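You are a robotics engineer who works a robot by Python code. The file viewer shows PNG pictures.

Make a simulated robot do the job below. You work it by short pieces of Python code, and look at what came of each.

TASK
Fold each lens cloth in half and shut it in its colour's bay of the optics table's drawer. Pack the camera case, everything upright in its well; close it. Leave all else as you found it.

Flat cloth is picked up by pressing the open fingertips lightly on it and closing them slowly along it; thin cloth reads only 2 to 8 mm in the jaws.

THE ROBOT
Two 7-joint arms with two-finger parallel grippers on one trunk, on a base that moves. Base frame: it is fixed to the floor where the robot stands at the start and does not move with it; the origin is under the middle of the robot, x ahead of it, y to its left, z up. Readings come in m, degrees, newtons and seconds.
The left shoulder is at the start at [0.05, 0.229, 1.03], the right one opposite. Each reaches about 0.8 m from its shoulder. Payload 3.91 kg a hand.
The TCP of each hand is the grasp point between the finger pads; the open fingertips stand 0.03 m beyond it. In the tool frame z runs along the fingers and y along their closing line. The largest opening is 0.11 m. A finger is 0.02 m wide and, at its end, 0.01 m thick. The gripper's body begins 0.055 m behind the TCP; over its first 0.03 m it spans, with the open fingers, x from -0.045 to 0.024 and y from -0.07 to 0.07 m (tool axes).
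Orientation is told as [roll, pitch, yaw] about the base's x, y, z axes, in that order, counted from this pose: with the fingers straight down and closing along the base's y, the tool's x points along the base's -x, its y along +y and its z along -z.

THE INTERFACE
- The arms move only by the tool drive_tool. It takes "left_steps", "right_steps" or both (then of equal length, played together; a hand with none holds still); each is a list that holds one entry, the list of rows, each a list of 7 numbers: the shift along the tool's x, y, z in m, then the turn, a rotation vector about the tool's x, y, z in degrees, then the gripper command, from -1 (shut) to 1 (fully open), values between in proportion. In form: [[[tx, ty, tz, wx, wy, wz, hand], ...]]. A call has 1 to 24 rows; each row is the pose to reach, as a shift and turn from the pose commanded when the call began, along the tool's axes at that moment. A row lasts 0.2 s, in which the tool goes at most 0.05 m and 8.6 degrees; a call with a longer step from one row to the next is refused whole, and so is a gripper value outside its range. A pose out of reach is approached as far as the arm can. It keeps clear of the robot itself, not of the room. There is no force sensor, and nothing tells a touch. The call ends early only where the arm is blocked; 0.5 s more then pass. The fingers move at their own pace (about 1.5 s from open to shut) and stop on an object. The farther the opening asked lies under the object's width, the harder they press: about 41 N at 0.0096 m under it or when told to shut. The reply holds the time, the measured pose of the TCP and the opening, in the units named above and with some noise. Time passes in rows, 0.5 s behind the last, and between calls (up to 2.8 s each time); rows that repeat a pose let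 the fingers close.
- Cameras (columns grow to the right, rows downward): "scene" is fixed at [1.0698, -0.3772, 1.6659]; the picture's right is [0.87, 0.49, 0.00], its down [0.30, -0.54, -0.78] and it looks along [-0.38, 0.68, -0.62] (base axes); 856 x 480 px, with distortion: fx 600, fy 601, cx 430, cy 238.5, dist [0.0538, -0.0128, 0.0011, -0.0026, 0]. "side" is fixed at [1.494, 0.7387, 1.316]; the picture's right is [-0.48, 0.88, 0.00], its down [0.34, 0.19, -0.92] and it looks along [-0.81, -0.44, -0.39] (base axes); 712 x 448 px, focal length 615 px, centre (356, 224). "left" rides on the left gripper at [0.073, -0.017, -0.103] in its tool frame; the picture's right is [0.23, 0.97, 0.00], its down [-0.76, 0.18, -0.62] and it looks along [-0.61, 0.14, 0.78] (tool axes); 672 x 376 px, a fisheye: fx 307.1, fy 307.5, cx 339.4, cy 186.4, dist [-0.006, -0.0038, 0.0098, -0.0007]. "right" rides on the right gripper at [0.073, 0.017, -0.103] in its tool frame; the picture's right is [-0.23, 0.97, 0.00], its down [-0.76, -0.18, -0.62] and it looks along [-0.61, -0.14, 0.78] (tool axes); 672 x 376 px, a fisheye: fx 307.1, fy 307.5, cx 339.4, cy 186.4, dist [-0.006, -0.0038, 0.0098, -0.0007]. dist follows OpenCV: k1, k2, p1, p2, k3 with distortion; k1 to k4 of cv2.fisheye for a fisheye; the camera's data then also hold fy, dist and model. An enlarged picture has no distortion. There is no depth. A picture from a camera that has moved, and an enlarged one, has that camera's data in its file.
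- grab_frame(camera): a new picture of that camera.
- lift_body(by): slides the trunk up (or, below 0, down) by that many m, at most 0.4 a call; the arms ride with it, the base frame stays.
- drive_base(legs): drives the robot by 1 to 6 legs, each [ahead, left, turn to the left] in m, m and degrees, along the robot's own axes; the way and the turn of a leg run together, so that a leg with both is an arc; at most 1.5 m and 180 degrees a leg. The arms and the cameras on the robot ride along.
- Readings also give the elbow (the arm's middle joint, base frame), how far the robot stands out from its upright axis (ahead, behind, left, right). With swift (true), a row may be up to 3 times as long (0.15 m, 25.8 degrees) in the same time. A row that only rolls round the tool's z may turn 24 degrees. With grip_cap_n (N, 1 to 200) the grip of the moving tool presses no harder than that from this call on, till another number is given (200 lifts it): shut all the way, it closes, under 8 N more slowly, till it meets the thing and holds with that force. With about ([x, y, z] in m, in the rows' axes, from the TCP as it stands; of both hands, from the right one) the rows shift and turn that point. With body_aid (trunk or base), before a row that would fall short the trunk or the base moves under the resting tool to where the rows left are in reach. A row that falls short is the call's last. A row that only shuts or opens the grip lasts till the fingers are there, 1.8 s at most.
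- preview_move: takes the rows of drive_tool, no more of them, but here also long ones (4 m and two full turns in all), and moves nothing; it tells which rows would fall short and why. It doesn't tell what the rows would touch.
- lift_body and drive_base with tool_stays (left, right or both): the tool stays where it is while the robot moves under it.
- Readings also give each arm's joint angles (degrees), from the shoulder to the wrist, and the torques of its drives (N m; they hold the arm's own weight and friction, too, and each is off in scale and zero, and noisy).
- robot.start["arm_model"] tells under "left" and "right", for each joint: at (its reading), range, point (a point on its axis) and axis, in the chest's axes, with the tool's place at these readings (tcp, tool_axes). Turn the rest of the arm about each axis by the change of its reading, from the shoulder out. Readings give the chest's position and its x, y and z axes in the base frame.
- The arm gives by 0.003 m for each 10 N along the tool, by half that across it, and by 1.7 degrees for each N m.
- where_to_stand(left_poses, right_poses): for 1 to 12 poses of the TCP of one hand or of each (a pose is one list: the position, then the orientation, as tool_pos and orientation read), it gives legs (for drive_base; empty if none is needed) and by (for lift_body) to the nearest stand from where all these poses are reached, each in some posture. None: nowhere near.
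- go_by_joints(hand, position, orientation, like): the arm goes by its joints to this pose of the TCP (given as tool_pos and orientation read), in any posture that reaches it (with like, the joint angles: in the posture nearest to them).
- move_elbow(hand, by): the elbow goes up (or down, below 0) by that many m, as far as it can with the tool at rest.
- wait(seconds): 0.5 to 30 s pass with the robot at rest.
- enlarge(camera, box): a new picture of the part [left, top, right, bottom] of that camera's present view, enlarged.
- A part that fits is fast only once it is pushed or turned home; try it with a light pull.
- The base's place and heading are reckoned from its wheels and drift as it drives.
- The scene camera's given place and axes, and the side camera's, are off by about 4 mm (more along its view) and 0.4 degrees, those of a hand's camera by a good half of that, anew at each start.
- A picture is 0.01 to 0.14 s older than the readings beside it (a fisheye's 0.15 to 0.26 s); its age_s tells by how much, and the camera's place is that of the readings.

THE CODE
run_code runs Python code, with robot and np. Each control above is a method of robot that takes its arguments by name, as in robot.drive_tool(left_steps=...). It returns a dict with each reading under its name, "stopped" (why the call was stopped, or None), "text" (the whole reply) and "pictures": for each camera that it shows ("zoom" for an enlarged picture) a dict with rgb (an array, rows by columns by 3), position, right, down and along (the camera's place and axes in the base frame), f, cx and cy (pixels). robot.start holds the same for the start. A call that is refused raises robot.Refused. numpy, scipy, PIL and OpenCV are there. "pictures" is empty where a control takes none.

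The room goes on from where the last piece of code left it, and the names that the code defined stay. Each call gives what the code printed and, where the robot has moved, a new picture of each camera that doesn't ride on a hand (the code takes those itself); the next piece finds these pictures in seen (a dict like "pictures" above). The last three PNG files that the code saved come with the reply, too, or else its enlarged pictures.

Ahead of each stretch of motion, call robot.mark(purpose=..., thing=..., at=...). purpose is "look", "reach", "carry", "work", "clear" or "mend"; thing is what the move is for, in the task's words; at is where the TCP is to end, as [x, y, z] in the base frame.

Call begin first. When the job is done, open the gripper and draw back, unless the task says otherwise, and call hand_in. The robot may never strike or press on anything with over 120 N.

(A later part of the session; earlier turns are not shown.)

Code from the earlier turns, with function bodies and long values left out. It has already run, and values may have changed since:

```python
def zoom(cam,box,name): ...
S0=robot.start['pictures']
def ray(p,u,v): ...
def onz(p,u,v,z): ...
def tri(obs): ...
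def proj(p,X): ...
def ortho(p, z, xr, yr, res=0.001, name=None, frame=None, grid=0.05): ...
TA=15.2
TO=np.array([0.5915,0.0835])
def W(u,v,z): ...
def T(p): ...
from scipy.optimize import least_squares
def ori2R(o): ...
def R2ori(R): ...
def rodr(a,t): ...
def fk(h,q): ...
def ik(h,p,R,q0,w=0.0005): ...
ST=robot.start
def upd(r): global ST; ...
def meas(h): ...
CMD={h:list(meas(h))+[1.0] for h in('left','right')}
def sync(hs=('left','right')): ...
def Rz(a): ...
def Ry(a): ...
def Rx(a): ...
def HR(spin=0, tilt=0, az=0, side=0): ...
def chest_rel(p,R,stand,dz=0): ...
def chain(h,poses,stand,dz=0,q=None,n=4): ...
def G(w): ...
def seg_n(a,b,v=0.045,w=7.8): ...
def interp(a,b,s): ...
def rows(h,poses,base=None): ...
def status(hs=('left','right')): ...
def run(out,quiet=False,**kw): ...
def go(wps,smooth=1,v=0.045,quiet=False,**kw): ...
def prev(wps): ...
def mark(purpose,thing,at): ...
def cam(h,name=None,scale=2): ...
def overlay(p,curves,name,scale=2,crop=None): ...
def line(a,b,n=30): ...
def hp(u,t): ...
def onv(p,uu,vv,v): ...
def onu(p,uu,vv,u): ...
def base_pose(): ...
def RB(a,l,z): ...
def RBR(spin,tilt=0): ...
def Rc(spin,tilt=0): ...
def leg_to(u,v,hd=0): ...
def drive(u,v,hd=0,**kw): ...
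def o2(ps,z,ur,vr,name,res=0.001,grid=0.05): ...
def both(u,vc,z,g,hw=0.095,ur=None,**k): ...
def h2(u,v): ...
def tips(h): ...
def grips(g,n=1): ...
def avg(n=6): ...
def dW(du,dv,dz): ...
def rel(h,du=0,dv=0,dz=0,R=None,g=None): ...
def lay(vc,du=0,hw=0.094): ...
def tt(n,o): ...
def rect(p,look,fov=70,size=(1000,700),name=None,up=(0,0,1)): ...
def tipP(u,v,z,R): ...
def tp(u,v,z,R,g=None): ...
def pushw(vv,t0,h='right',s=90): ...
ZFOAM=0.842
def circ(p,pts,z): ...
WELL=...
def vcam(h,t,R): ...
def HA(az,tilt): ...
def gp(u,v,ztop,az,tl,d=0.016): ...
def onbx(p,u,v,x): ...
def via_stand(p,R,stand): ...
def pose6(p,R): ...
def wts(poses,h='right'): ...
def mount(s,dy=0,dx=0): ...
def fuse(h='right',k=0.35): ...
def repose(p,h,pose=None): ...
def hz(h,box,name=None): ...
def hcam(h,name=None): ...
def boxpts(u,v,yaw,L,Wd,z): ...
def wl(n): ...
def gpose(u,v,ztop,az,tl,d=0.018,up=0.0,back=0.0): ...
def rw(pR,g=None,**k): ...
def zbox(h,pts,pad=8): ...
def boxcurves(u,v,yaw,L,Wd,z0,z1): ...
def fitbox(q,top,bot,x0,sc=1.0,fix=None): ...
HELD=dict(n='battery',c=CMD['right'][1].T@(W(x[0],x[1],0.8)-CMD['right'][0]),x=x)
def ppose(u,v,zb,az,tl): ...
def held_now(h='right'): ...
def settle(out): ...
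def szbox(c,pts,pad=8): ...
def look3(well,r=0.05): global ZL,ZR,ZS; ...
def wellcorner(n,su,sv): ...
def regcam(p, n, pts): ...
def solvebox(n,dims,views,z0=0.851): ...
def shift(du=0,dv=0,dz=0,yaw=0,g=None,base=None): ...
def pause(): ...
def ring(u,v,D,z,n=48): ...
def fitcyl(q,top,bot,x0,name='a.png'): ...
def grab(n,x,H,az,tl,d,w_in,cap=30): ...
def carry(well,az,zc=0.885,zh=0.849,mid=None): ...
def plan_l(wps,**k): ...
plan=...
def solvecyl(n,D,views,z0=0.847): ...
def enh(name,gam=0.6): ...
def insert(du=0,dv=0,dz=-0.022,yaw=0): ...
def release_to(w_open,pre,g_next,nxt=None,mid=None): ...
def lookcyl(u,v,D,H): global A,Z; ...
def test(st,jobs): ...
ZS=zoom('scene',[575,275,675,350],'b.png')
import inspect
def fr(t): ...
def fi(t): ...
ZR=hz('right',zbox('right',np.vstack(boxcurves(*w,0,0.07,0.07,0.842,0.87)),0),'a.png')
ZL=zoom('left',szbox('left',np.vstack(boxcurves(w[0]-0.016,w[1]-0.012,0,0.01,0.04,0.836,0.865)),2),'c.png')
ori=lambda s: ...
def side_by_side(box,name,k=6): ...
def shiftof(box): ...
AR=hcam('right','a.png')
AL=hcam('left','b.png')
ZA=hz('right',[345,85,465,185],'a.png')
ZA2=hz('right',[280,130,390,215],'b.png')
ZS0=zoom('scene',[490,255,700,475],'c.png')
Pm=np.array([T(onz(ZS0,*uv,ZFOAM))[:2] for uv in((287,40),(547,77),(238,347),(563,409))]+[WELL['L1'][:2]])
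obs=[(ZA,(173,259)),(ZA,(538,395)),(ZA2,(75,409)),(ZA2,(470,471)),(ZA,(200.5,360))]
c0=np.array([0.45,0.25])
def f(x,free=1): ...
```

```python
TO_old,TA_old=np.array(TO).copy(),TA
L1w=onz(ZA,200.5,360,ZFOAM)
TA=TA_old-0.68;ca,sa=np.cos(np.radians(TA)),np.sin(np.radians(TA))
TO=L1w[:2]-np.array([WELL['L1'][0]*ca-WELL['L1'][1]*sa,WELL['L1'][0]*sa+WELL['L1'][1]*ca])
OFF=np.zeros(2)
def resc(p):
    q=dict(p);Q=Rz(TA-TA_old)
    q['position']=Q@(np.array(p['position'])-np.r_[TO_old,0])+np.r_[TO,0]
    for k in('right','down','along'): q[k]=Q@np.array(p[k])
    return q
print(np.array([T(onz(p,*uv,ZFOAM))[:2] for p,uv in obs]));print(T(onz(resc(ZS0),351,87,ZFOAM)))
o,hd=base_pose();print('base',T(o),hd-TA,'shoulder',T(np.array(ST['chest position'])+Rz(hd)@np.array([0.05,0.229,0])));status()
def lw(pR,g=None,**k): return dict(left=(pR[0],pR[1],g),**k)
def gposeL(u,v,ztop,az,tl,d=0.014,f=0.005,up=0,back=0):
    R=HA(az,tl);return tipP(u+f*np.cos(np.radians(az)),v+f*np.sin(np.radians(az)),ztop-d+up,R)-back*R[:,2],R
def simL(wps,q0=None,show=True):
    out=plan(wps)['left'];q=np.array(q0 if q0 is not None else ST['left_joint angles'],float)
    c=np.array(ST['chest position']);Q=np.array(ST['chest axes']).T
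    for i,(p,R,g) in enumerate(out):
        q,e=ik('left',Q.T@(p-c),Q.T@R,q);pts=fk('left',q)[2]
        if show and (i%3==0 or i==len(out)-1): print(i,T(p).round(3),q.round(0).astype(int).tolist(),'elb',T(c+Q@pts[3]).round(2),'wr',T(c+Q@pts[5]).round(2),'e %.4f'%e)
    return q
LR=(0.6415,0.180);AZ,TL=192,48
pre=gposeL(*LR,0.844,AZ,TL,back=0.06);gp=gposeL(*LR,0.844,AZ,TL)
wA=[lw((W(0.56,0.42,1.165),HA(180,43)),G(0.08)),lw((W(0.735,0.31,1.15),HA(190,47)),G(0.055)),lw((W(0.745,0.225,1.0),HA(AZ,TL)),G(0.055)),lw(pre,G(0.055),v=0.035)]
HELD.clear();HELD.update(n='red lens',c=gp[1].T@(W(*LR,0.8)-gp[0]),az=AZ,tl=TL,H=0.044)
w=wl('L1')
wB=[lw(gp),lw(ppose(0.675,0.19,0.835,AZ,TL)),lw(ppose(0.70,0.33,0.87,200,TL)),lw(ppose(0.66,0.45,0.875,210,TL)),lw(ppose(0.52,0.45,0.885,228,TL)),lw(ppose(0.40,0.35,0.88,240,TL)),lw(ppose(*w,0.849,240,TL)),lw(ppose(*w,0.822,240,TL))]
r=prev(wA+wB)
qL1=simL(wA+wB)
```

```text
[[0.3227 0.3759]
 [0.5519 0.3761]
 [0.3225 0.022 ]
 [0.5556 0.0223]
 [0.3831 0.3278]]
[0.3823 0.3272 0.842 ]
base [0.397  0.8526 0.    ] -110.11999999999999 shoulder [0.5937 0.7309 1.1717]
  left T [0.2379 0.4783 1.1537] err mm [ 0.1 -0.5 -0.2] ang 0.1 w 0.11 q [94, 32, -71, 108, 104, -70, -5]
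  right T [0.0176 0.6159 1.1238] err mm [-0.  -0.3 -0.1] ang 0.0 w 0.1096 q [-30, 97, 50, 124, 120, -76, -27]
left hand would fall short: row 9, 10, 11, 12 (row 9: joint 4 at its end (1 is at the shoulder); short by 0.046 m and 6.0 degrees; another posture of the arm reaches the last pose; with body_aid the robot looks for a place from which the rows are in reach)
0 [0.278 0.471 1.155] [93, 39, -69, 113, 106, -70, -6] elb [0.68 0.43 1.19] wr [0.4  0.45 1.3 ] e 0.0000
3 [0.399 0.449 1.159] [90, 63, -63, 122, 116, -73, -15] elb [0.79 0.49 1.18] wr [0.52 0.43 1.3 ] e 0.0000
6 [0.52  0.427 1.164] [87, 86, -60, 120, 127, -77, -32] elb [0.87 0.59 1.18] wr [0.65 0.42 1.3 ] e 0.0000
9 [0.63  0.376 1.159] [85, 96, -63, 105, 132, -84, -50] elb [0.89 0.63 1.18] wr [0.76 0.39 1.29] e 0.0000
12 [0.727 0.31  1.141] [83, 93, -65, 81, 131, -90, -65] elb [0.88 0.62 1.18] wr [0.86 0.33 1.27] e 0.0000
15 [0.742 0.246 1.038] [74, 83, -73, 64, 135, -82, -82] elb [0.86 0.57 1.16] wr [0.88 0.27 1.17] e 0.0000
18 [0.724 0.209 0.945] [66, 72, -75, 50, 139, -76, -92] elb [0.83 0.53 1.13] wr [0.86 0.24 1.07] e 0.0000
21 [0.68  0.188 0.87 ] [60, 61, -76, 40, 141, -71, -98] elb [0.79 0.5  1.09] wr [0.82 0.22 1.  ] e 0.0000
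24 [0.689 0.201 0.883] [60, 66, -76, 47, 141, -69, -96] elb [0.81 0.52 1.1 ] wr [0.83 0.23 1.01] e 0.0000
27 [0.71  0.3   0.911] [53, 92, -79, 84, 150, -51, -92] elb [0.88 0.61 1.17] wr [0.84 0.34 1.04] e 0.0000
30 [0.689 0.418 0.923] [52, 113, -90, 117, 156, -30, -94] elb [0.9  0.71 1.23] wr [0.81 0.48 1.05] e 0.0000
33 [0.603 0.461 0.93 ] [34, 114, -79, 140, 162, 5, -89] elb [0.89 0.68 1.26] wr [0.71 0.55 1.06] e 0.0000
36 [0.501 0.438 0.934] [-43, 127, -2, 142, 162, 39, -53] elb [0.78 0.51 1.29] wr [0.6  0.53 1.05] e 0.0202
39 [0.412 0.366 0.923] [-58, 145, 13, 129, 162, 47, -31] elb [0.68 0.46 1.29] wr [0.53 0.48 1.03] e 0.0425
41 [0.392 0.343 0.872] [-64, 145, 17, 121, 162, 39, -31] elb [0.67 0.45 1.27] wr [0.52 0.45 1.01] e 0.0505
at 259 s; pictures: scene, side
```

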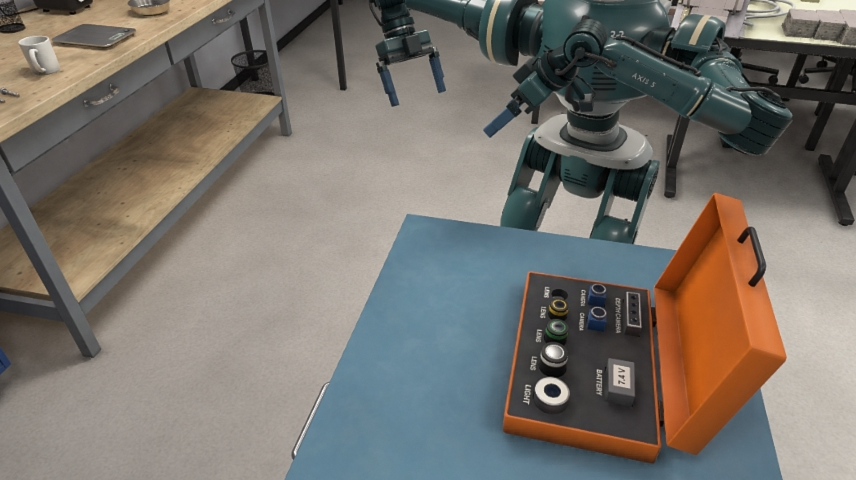

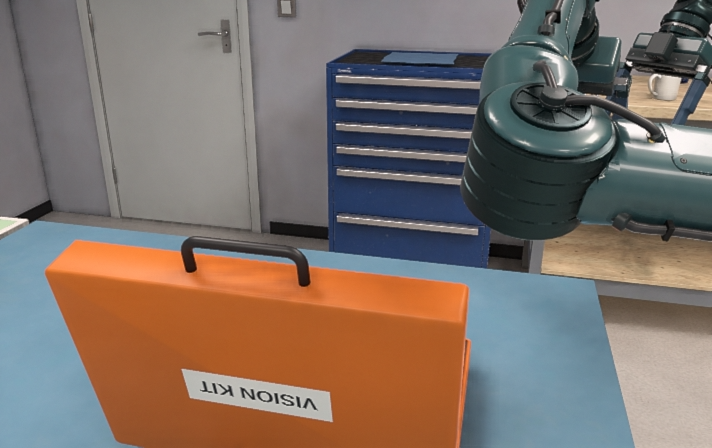

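```python
def pv(wps):
    import io,contextlib
    with contextlib.redirect_stdout(io.StringIO()): r=prev(wps)
    return r['text'][:260]
for az2 in(215,225,240):
    side=[lw(gp),lw(ppose(0.675,0.19,0.835,AZ,TL)),lw(ppose(0.70,0.33,0.85,192,TL)),lw(ppose(0.66,0.47,0.85,192,TL)),lw(ppose(0.46,0.47,0.87,198,TL)),lw(ppose(0.385,0.37,0.88,az2,TL)),lw(ppose(*w,0.849,az2,TL)),lw(ppose(*w,0.822,az2,TL))]
    over=[lw(gp),lw(ppose(0.675,0.19,0.835,AZ,TL)),lw(ppose(0.715,0.25,0.97,AZ,TL)),lw(ppose(0.71,0.33,1.115,195,TL)),lw(ppose(0.50,0.37,1.12,210,TL)),lw(ppose(0.40,0.35,1.02,az2,TL)),lw(ppose(*w,0.89,az2,TL)),lw(ppose(*w,0.822,az2,TL))]
    print(az2,'side',pv(wA+side));print(az2,'over',pv(wA+over))
    if az2==225:
        simL(wA+side);print();simL(wA+over)
```

```text
215 side every row is in reach
215 over every row is in reach
225 side every row is in reach
225 over every row is in reach
0 [0.278 0.471 1.155] [93, 39, -69, 113, 106, -70, -6] elb [0.68 0.43 1.19] wr [0.4  0.45 1.3 ] e 0.0000
3 [0.399 0.449 1.159] [90, 63, -63, 122, 116, -73, -15] elb [0.79 0.49 1.18] wr [0.52 0.43 1.3 ] e 0.0000
6 [0.52  0.427 1.164] [87, 86, -60, 120, 127, -77, -32] elb [0.87 0.59 1.18] wr [0.65 0.42 1.3 ] e 0.0000
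9 [0.63  0.376 1.159] [85, 96, -63, 105, 132, -84, -50] elb [0.89 0.63 1.18] wr [0.76 0.39 1.29] e 0.0000
12 [0.727 0.31  1.141] [83, 93, -65, 81, 131, -90, -65] elb [0.88 0.62 1.18] wr [0.86 0.33 1.27] e 0.0000
15 [0.742 0.246 1.038] [74, 83, -73, 64, 135, -82, -82] elb [0.86 0.57 1.16] wr [0.88 0.27 1.17] e 0.0000
18 [0.724 0.209 0.945] [66, 72, -75, 50, 139, -76, -92] elb [0.83 0.53 1.13] wr [0.86 0.24 1.07] e 0.0000
21 [0.68  0.188 0.87 ] [60, 61, -76, 40, 141, -71, -98] elb [0.79 0.5  1.09] wr [0.82 0.22 1.  ] e 0.0000
24 [0.689 0.201 0.882] [60, 66, -76, 47, 141, -69, -96] elb [0.81 0.52 1.1 ] wr [0.83 0.23 1.01] e 0.0000
27 [0.711 0.299 0.896] [52, 88, -78, 78, 149, -57, -97] elb [0.87 0.6  1.15] wr [0.85 0.33 1.02] e 0.0000
30 [0.697 0.404 0.9  ] [49, 104, -87, 103, 156, -45, -105] elb [0.89 0.66 1.21] wr [0.84 0.43 1.03] e 0.0000
33 [0.637 0.474 0.904] [46, 111, -90, 124, 155, -28, -103] elb [0.89 0.69 1.24] wr [0.77 0.51 1.03] e 0.0000
36 [0.517 0.475 0.916] [29, 98, -66, 138, 81, -14, -18] elb [0.89 0.63 1.2 ] wr [0.65 0.52 1.04] e 0.0000
39 [0.437 0.429 0.925] [32, 74, -57, 137, 38, -41, 34] elb [0.85 0.57 1.09] wr [0.56 0.5  1.05] e 0.0000
42 [0.396 0.361 0.915] [36, 57, -56, 126, 30, -56, 43] elb [0.79 0.53 1.03] wr [0.5  0.46 1.04] e 0.0000
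44 [0.395 0.34  0.872] [34, 54, -58, 117, 27, -49, 41] elb [0.78 0.54 1.02] wr [0.5  0.44 1.  ] e 0.0000

0 [0.278 0.471 1.155] [93, 39, -69, 113, 106, -70, -6] elb [0.68 0.43 1.19] wr [0.4  0.45 1.3 ] e 0.0000
3 [0.399 0.449 1.159] [90, 63, -63, 122, 116, -73, -15] elb [0.79 0.49 1.18] wr [0.52 0.43 1.3 ] e 0.0000
6 [0.52  0.427 1.164] [87, 86, -60, 120, 127, -77, -32] elb [0.87 0.59 1.18] wr [0.65 0.42 1.3 ] e 0.0000
9 [0.63  0.376 1.159] [85, 96, -63, 105, 132, -84, -50] elb [0.89 0.63 1.18] wr [0.76 0.39 1.29] e 0.0000
12 [0.727 0.31  1.141] [83, 93, -65, 81, 131, -90, -65] elb [0.88 0.62 1.18] wr [0.86 0.33 1.27] e 0.0000
15 [0.742 0.246 1.038] [74, 83, -73, 64, 135, -82, -82] elb [0.86 0.57 1.16] wr [0.88 0.27 1.17] e 0.0000
18 [0.724 0.209 0.945] [66, 72, -75, 50, 139, -76, -92] elb [0.83 0.53 1.13] wr [0.86 0.24 1.07] e 0.0000
21 [0.68  0.188 0.87 ] [60, 61, -76, 40, 141, -71, -98] elb [0.79 0.5  1.09] wr [0.82 0.22 1.  ] e 0.0000
24 [0.69  0.196 0.889] [61, 65, -76, 45, 141, -71, -96] elb [0.8  0.51 1.1 ] wr [0.83 0.23 1.02] e 0.0000
27 [0.722 0.239 0.986] [67, 81, -73, 65, 138, -74, -85] elb [0.86 0.57 1.15] wr [0.86 0.27 1.11] e 0.0000
30 [0.729 0.294 1.093] [73, 94, -66, 81, 135, -80, -70] elb [0.89 0.62 1.18] wr [0.87 0.33 1.22] e 0.0000
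33 [0.684 0.343 1.166] [78, 101, -58, 99, 132, -78, -50] elb [0.9  0.66 1.19] wr [0.82 0.39 1.29] e 0.0000
36 [0.557 0.37  1.169] [78, 94, -53, 121, 115, -64, -13] elb [0.89 0.63 1.18] wr [0.68 0.43 1.3 ] e 0.0000
39 [0.464 0.37  1.12 ] [76, 78, -57, 132, 82, -61, 24] elb [0.85 0.55 1.16] wr [0.58 0.46 1.25] e 0.0000
42 [0.407 0.355 1.027] [66, 65, -67, 131, 51, -61, 46] elb [0.8  0.51 1.12] wr [0.51 0.45 1.15] e 0.0000
45 [0.395 0.34  0.906] [52, 59, -74, 121, 30, -48, 50] elb [0.79 0.51 1.07] wr [0.5  0.44 1.03] e 0.0000
46 [0.395 0.34  0.872] [48, 58, -75, 117, 25, -45, 51] elb [0.78 0.51 1.05] wr [0.5  0.44 1.  ] e 0.0000
240 side every row is in reach
240 over every row is in reach
at 259 s; pictures: scene, side
```

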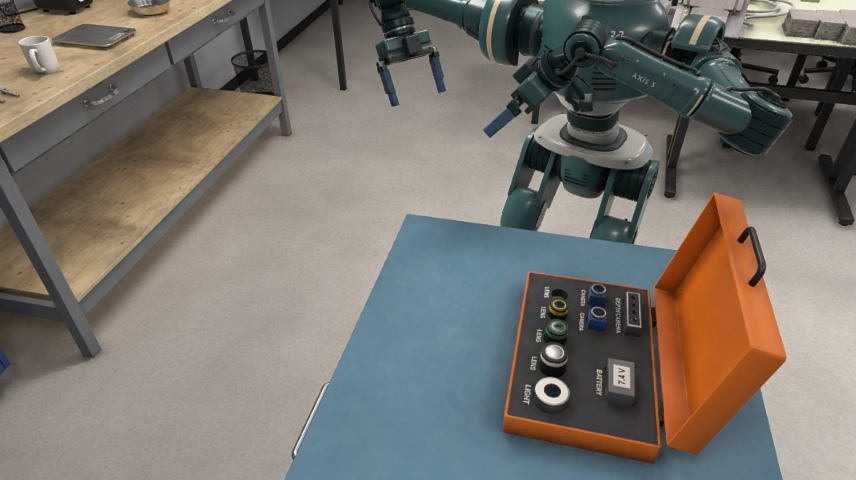

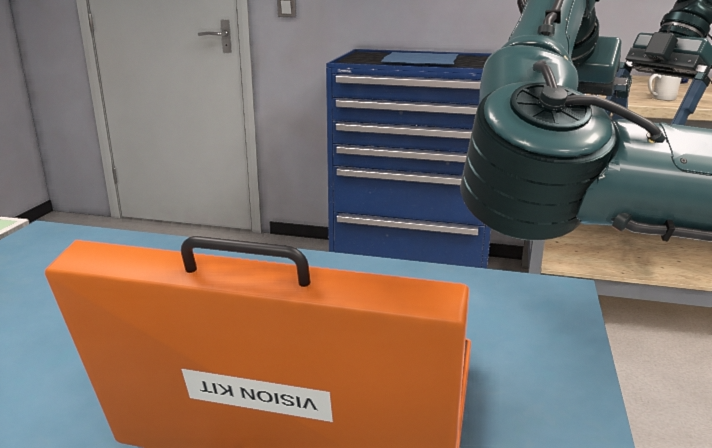

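```python
mark('reach','red lens',gp[0])
go(wA);pause()
print('elbow',T(np.array(ST['left_elbow'])))
A=hcam('left','b.png');cv=[ring(*LR,0.029,0.8),ring(*LR,0.029,0.844)]
Z=hz('left',zbox('left',np.vstack(cv),18));overlay(Z,cv,'a.png',scale=1);enh('a.png',0.7)
```

```text
t 263.4 rows 21 chest [0.7458, 1.0019, 1.1723]
  left T [0.702  0.1917 0.891 ] err mm [-0.1 -1.1  0.8] ang 0.2 w 0.0549 q [60, 63, -71, 40, 138, -74, -97]
elbow [0.7999 0.5056 1.0994]
at 264 s; pictures: scene, side, b.png, a.png
```

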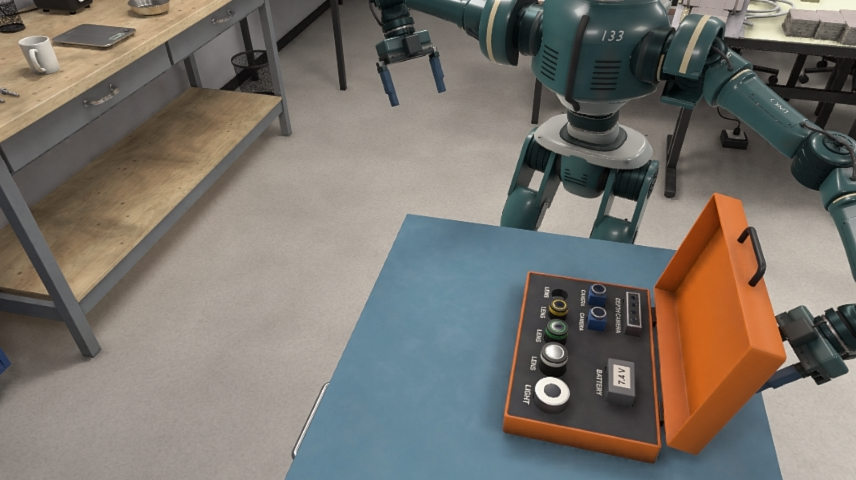

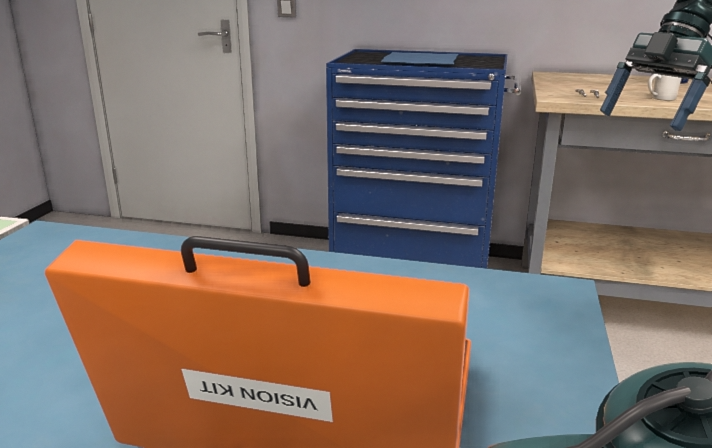

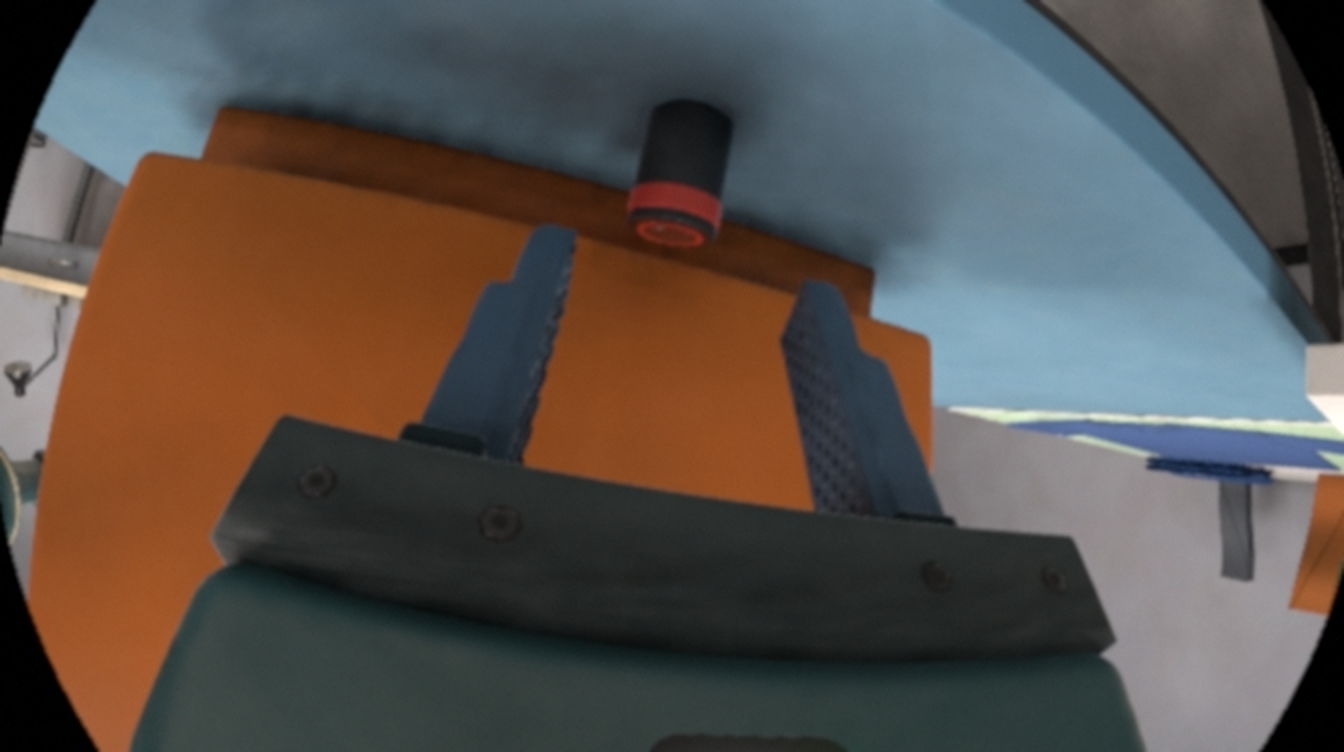

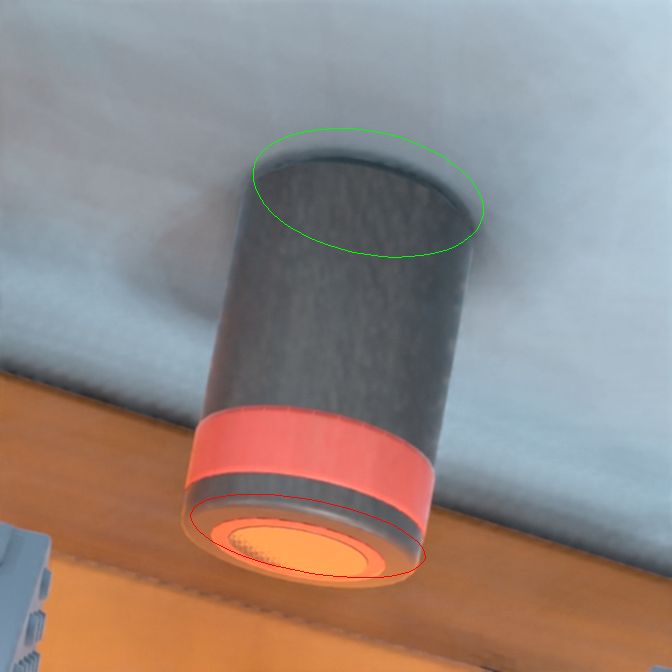

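```python
x=fitcyl(Z,[(182,515),(200,547),(260,577),(340,587),(400,580),(423,556),(300,507),(230,499),(380,528)],[(247,196),(270,170),(330,159),(400,171),(450,200),(474,240)],[*LR,0.029,0.044])
print('cam',T(Z['position']))
print('case back bottom edge',[T(onz(A,u/2,v/2,0.8)) for u,v in((222,106),(420,143),(600,184),(790,238),(874,267))])
print('lid low edge',[T(onz(A,u/2,v/2,0.842)) for u,v in((150,153),(350,185),(600,240),(760,281),(928,333))])
# silhouette edges give the bearing and the range
for uv in((247,196),(190,480),(474,240),(430,500)):
    o,d=ray(Z,*uv);d=T(o+d)-T(o);print(uv,np.degrees(np.arctan2(d[1],d[0]))%360)
```

```text
cyl [0.6342 0.1785 0.0316 0.043 ] res [-0.  -0.5  1.7 -0.1 -1.   0.4 -0.1  0.8  0.4 -1.1 -0.3  0.1  0.4 -0.1 -0.5]
cam [0.8228 0.2366 0.9028]
case back bottom edge [array([0.5488, 0.3849, 0.8   ]), array([0.5448, 0.2796, 0.8   ]), array([0.5463, 0.1909, 0.8   ]), array([0.549 , 0.0874, 0.8   ]), array([0.5484, 0.0296, 0.8   ])]
lid low edge [array([0.5991, 0.384 , 0.842 ]), array([0.6011, 0.2925, 0.842 ]), array([0.6005, 0.1953, 0.842 ]), array([0.6021, 0.1275, 0.842 ]), array([0.5992, 0.0293, 0.842 ])]
(247, 196) 192.90916054641417
(190, 480) 192.7091309520963
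(474, 240) 201.5462640972731
(430, 500) 201.54995027122519
at 264 s; pictures: a.png
```

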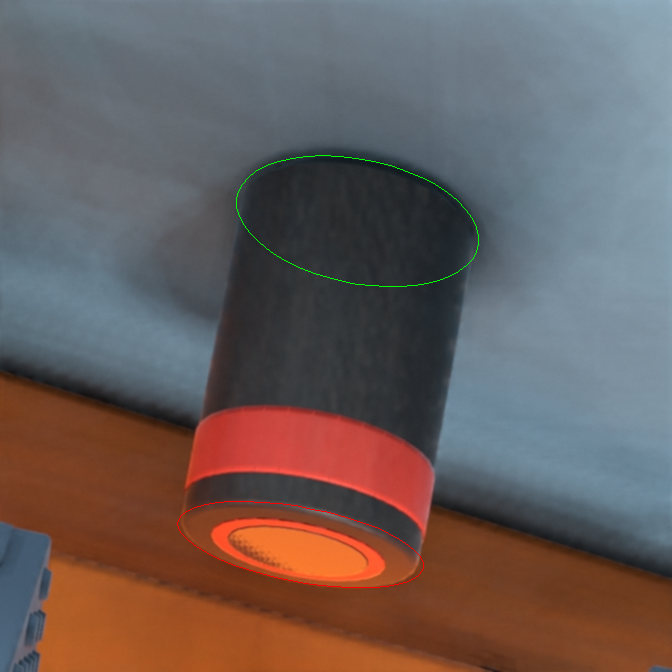

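```python
top=[(200,547),(260,577),(340,587),(400,580),(300,507),(230,499),(380,528)];bot=[(270,170),(330,159),(400,171),(450,200)]
rng=0.0145/np.sin(np.radians((201.548-192.81)/2));b=np.radians((201.548+192.81)/2);cc=T(Z['position'])[:2]+rng*np.array([np.cos(b),np.sin(b)])
def f(x): return np.array([np.hypot(*(T(onz(Z,*p,x[1]))[:2]-cc))-0.014 for p in top]+[np.hypot(*(T(onz(Z,*p,x[0]))[:2]-cc))-0.0142 for p in bot])*1000
s=least_squares(f,[0.803,0.845],x_scale=1e-3);print(cc,s.x,s.fun.round(1))
overlay(Z,[ring(*cc,0.029,s.x[0]),ring(*cc,0.029,s.x[1])],'a.png',scale=1);enh('a.png',0.7)
for z in(0.8,0.8035): print([T(onz(A,u/2,v/2,z)).round(4) for u,v in((222,106),(420,143),(600,184),(790,238),(874,267))],[T(onz(A,u/2,v/2,z+0.042)).round(4) for u,v in((350,185),(600,240),(760,281))])
```

```text
[0.641  0.1804] [0.8034 0.8452] [ 0.7  2.7  0.9  0.1  1.3  2.2  1.7  0.  -0.   0.1 -0.1]
[array([0.5488, 0.3849, 0.8   ]), array([0.5448, 0.2796, 0.8   ]), array([0.5463, 0.1909, 0.8   ]), array([0.549 , 0.0874, 0.8   ]), array([0.5484, 0.0296, 0.8   ])] [array([0.6011, 0.2925, 0.842 ]), array([0.6005, 0.1953, 0.842 ]), array([0.6021, 0.1275, 0.842 ])]
[array([0.5581, 0.3798, 0.8035]), array([0.5543, 0.2782, 0.8035]), array([0.5557, 0.1925, 0.8035]), array([0.5583, 0.0925, 0.8035]), array([0.5577, 0.0367, 0.8035])] [array([0.6138, 0.2893, 0.8455]), array([0.6133, 0.1977, 0.8455]), array([0.6148, 0.1337, 0.8455])]
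at 264 s; pictures: a.png
```

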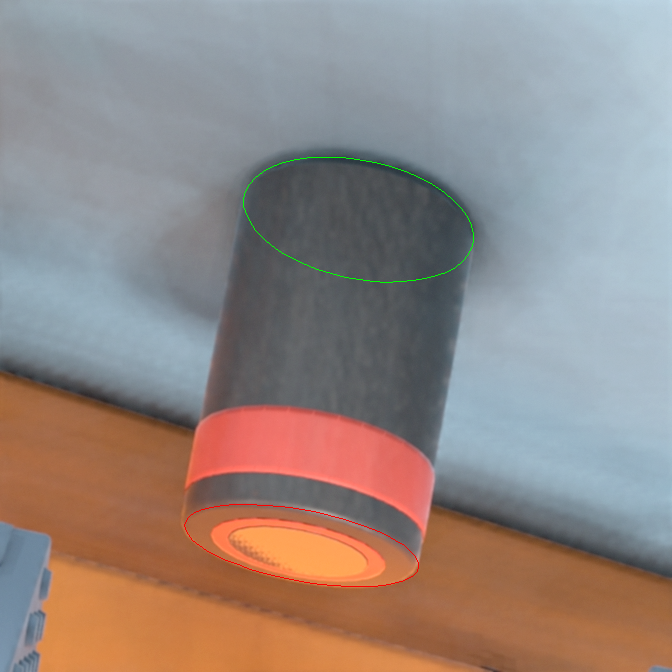

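```python
LR=(0.641,0.1804);ZB_=0.8034
gp=gposeL(*LR,0.8452,AZ,TL,d=0.0122,f=0.0055)
p0=CMD['left'][0];dd=gp[0]-p0;zt=gp[1][:,2];lat=dd-zt*(dd@zt)
mark('reach','red lens',gp[0])
go([lw((p0+lat+0.3*zt*(dd@zt),gp[1]),G(0.048)),lw(gp,G(0.048),v=0.016),lw(gp,-1)],smooth=0,grip_cap_n=30)
pm,Rm=meas('left')
HELD.clear();HELD.update(n='red lens',c=CMD['left'][1].T@(W(*LR,ZB_)-(0.5*pm+0.5*CMD['left'][0])),az=AZ,tl=TL,H=0.042)
print(HELD['c'],T(np.array(ST['left_elbow'])))
A=hcam('left','b.png')
Z=hz('left',zbox('left',np.vstack([ring(*LR,0.029,0.8),ring(*LR,0.029,0.846)]),18),'a.png');enh('a.png',0.7)
```

```text
t 266.5 rows 5 chest [0.7458, 1.0018, 1.172]
  left T [0.6578 0.1833 0.8546] err mm [ 0.4 -0.6  1.5] ang 0.3 w 0.0285 q [59, 58, -74, 39, 140, -68, -97]
[ 0.0261 -0.0003  0.0463] [0.7737 0.4964 1.0832]
at 267 s; pictures: scene, side, b.png, a.png
```

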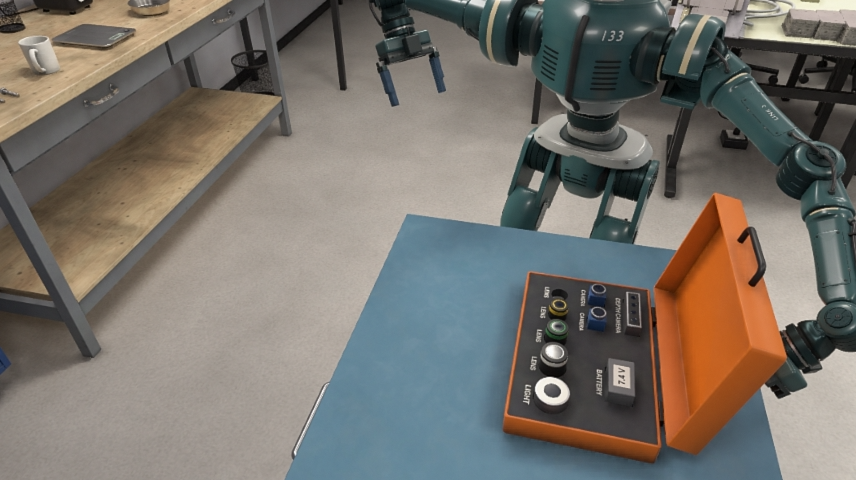

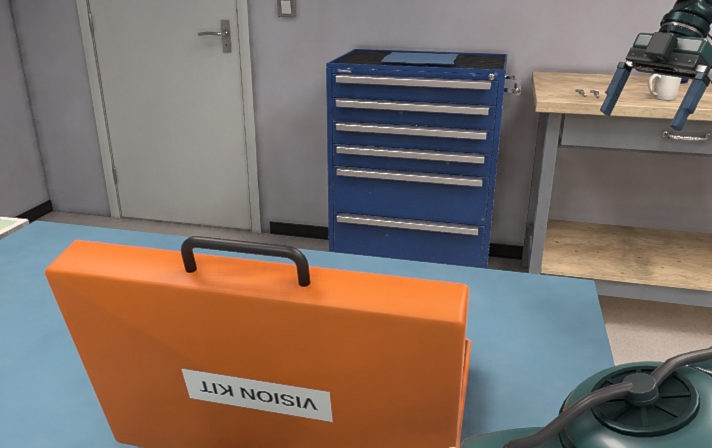

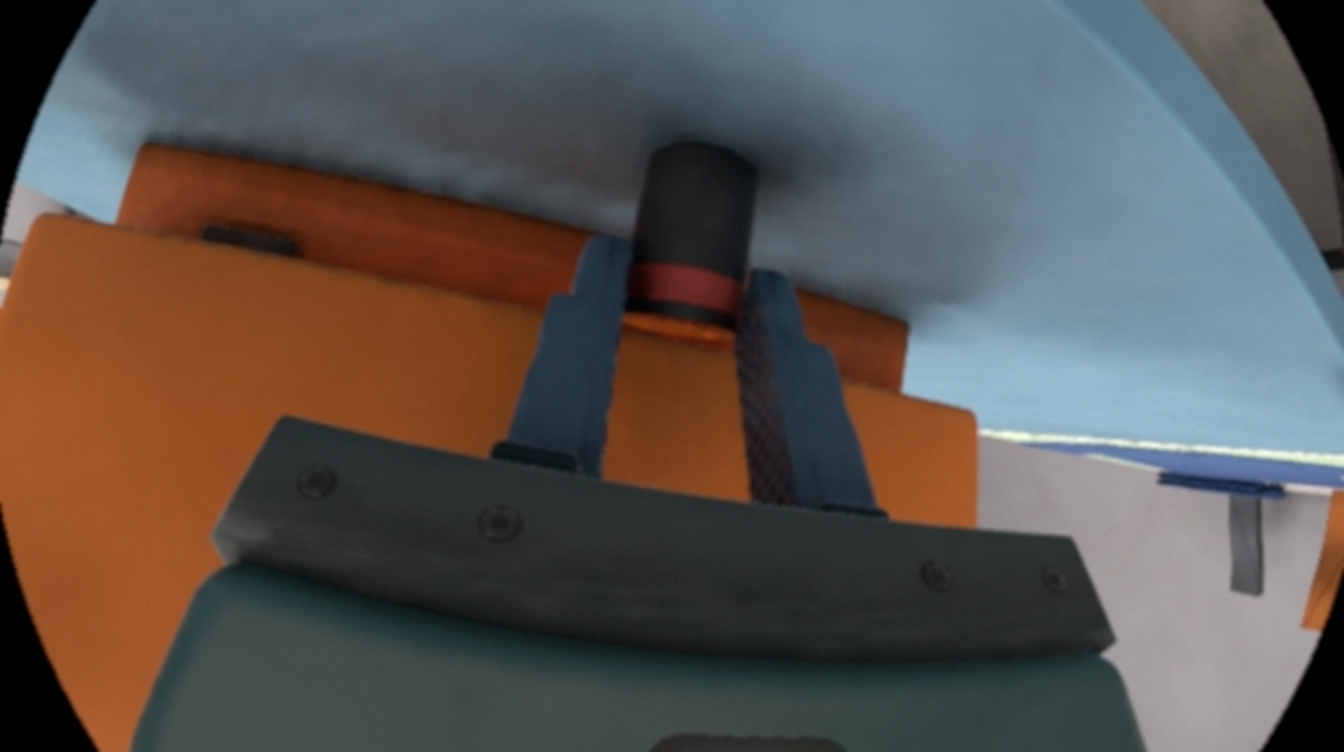

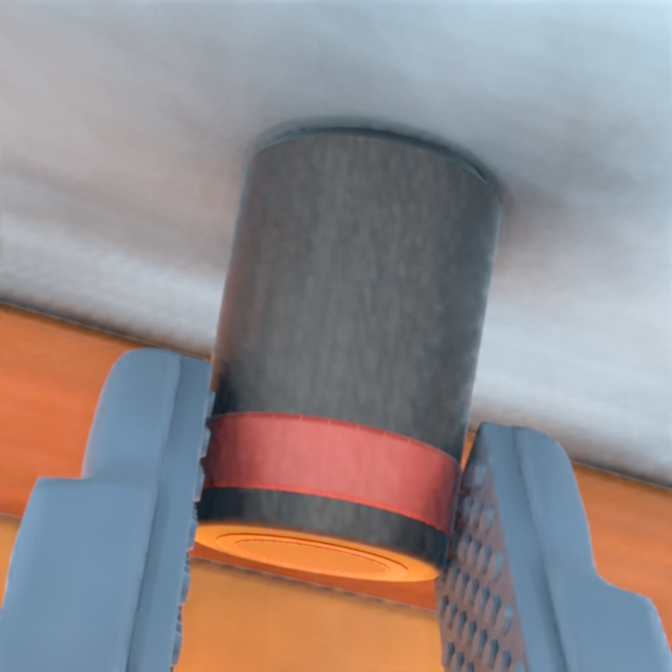

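```python
AZ2=235;w=wl('L1');p=held_now('left')
over=[lw(ppose(p[0]+0.03,p[1]+0.007,p[2]+0.03,AZ,TL),v=0.025),lw(ppose(0.71,0.25,0.97,AZ,TL)),lw(ppose(0.705,0.335,1.122,195,TL)),lw(ppose(0.51,0.375,1.122,212,TL)),
      lw(ppose(0.405,0.355,1.02,228,TL)),lw(ppose(w[0]+0.002,w[1]+0.003,0.895,AZ2,TL)),lw(ppose(*w,0.852,AZ2,TL),v=0.018)]
t=pv(over+[lw(ppose(*w,0.822,AZ2,TL))]);print(t);assert 'every row' in t
simL(over)
mark('carry','red lens',ppose(*w,0.822,AZ2,TL)[0])
go(over);pause()
print('elbow',T(np.array(ST['left_elbow'])),held_now('left'))
def look3L(r=0.035):
    global ZR,ZS,ZL
    ZL=hz('left',zbox('left',np.vstack(boxcurves(*w,0,2*r,2*r,0.842,0.87)),0),'a.png');enh('a.png',0.8)
    q=resc(S0['scene']);uv=proj(q,np.vstack(boxcurves(*w,0,2*r,2*r,0.842,0.88)));lo=uv.min(0)-2;hi=uv.max(0)+2
    ZS=resc(zoom('scene',[int(lo[0]),int(lo[1]),int(hi[0])+1,int(hi[1])+1],'b.png'))
    ZR=hz('right',zbox('right',np.vstack(boxcurves(*w,0,2*r,2*r,0.842,0.90)),2),'c.png');enh('c.png',0.8)
look3L()
```

```text
every row is in reach
0 [0.672 0.187 0.868] [59, 60, -74, 41, 140, -70, -97] elb [0.79 0.5  1.09] wr [0.81 0.22 1.  ] e 0.0000
3 [0.707 0.222 0.952] [64, 76, -73, 60, 138, -72, -88] elb [0.84 0.55 1.14] wr [0.85 0.25 1.08] e 0.0000
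6 [0.725 0.275 1.058] [70, 90, -68, 77, 135, -77, -75] elb [0.88 0.61 1.17] wr [0.86 0.31 1.19] e 0.0000
9 [0.712 0.336 1.163] [77, 99, -58, 91, 134, -84, -57] elb [0.89 0.65 1.19] wr [0.85 0.37 1.29] e 0.0000
12 [0.603 0.366 1.172] [77, 100, -53, 116, 123, -66, -26] elb [0.89 0.65 1.19] wr [0.73 0.43 1.3 ] e 0.0000
15 [0.498 0.38  1.147] [76, 85, -52, 131, 93, -62, 16] elb [0.87 0.58 1.17] wr [0.61 0.46 1.27] e 0.0000
18 [0.422 0.366 1.066] [69, 67, -62, 135, 56, -68, 48] elb [0.81 0.51 1.13] wr [0.52 0.47 1.19] e 0.0000
21 [0.397 0.346 0.952] [55, 57, -71, 127, 29, -64, 60] elb [0.78 0.5  1.07] wr [0.48 0.46 1.08] e 0.0000
24 [0.393 0.341 0.902] [50, 55, -73, 122, 21, -59, 62] elb [0.77 0.5  1.05] wr [0.47 0.46 1.03] e 0.0000
t 272.4 rows 25 chest [0.7451, 1.0021, 1.1715]
  left T [0.393  0.3414 0.9028] err mm [-0.1 -0.1  0.4] ang 0.4 w 0.0285 q [52, 56, -75, 122, 22, -58, 63]
elbow [0.7722 0.5011 1.0583] [0.3831 0.3278 0.852 ]
at 273 s; pictures: scene, side, a.png, b.png, c.png
```

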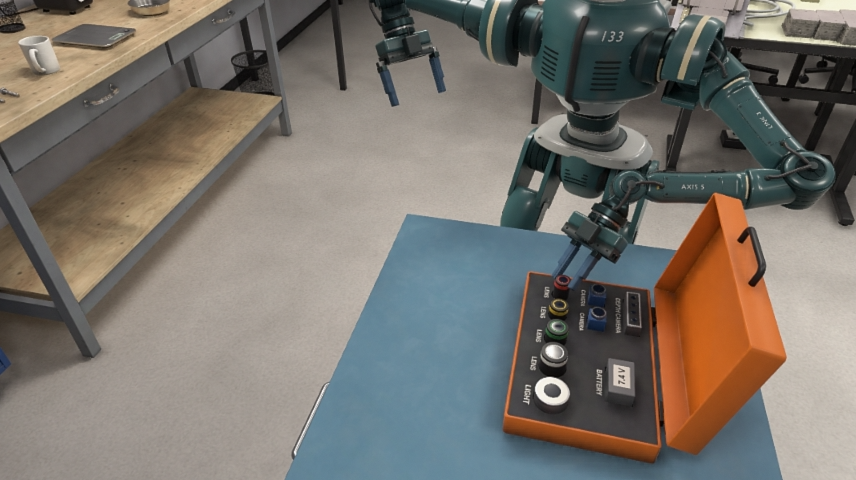

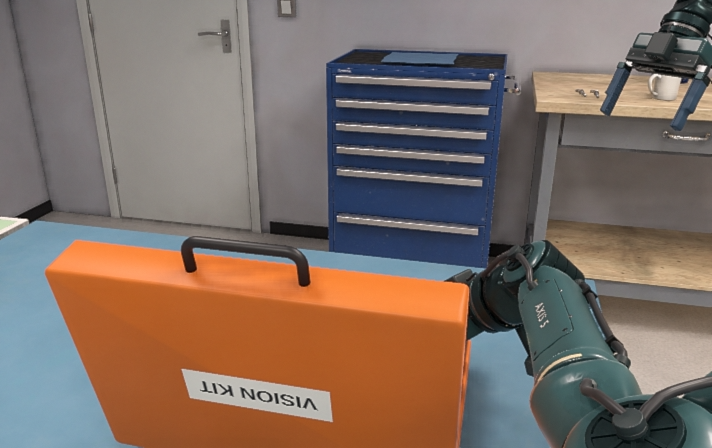

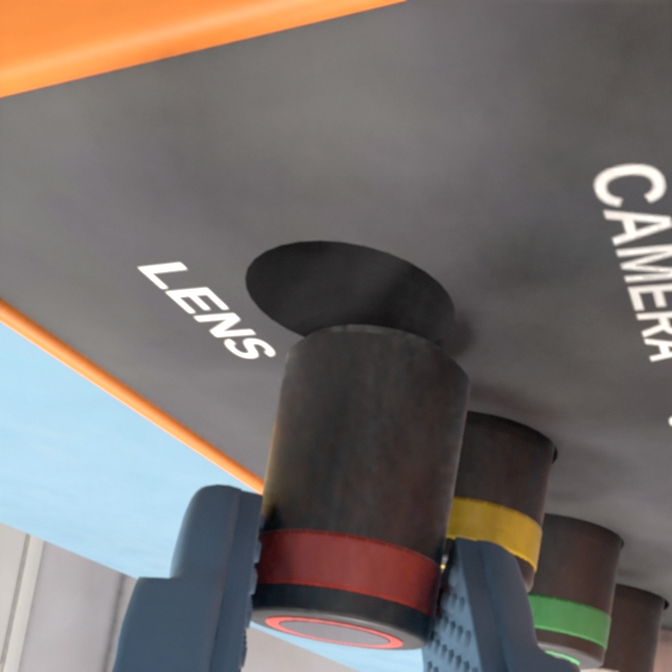

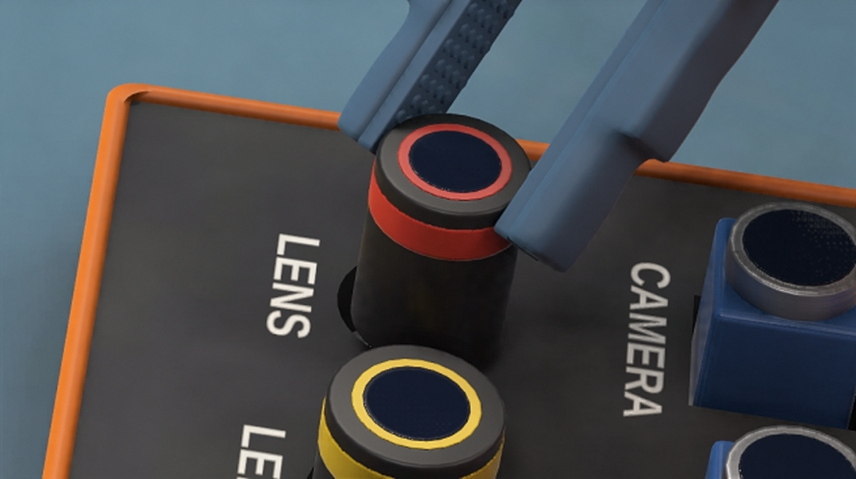

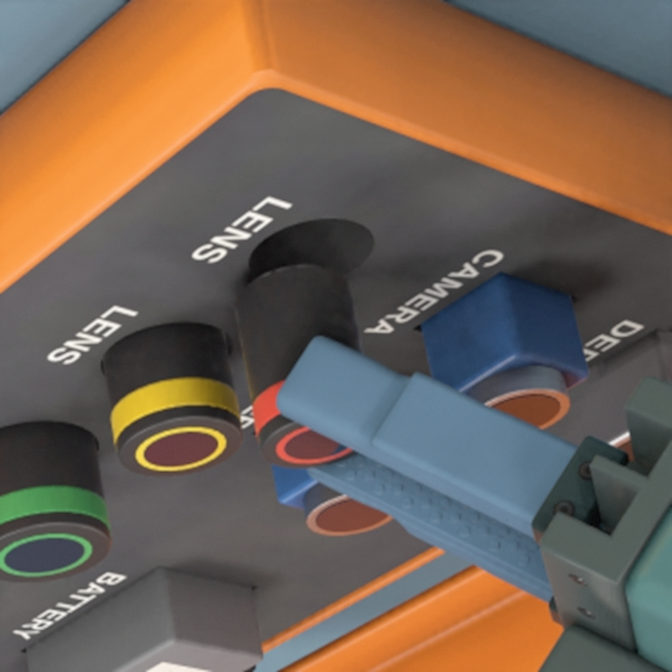

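```python
held_now.__defaults__=('left',)
views=[(ZL,[(246,277),(262,253),(320,241),(390,255),(440,285),(455,315),(270,315),(300,334)],[(289,352),(320,330),(360,324),(410,333),(450,356),(469,380)]),
       (ZR,[(248,268),(270,234),(330,218),(366,228),(374,243),(355,268)],[(237,298),(262,275),(305,264),(335,269),(349,283)])]
s=solvecyl('L1',0.0285,views,z0=0.851)
# check against the scene camera
overlay(ZS,[ring(*w,0.032,ZFOAM),ring(*(w+s[:2]),0.029,s[2]),ring(*(w+s[:2]),0.029,s[2]+0.042)],'b.png',scale=1.3)
for p,nm in((ZL,'L'),(ZR,'R')):
    def az_(uv):
        o,d=ray(p,*uv);d=T(o+d)-T(o);return np.degrees(np.arctan2(d[1],d[0]))%360
    if nm=='L': a=[az_(x) for x in((246,277),(455,315),(285,375),(467,405),(262,530),(445,550))]
    else: a=[az_(x) for x in((248,268),(374,243),(236,305),(351,295),(253,410),(358,340))]
    rr=np.linalg.norm(T(p['position'])[:2]-w)
    print(nm,np.round(a,2),'range',rr.round(4),'lateral mm',np.radians((a[2]+a[3]-a[0]-a[1])/2)*rr*1000,'widths',np.radians(a[1]-a[0])*rr,np.radians(a[3]-a[2])*rr)
```

```text
well shift [-4.5  3.5] [ 0.3  0.3  0.1 -0.   0.3  0.7  0.1  0.5]
  well shift [ 0.4 -0.4] [0.6 0.4 0.1 0.  0.4 0.5]
offset mm [  1.7 -10.1] z 0.8482 res [-0.6  0.3 -0.2 -0.2  0.2 -0.8 -0.5 -0.1 -0.1  0.1 -0.5 -0.4] held [0.3831 0.3278 0.852 ]
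L [233.16 246.29 236.56 247.93 236.85 248.05] range 0.1452 lateral mm 6.395591035170367 widths 0.033291904647571126 0.028833960259259182
R [317.76 321.01 317.29 320.19 317.24 320.14] range 0.5746 lateral mm -6.497023477878951 widths 0.03265415626353267 0.029098762678232044
at 273 s; pictures: b.png
```

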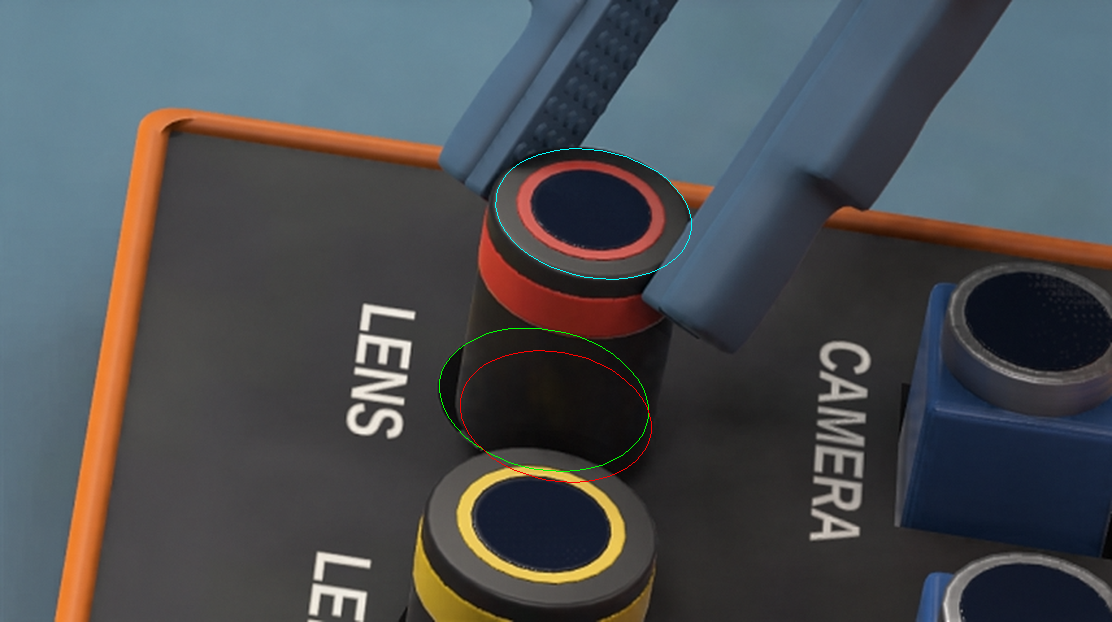

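```python
def shiftL(du=0,dv=0,dz=0): 
    p,R=CMD['left'][:2];return (p+dW(du,dv,dz),R,None)
go([dict(left=shiftL(-0.0014,0.0097,-0.0025),n=2)],smooth=0);pause()
look3L()
```

```text
t 273.7 rows 2 chest [0.7451, 1.0022, 1.1715]
  left T [0.3932 0.3503 0.8992] err mm [ 1.6 -0.9 -0.7] ang 0.4 w 0.0285 q [51, 56, -76, 123, 20, -60, 64]
at 274 s; pictures: scene, side, a.png, b.png, c.png
```

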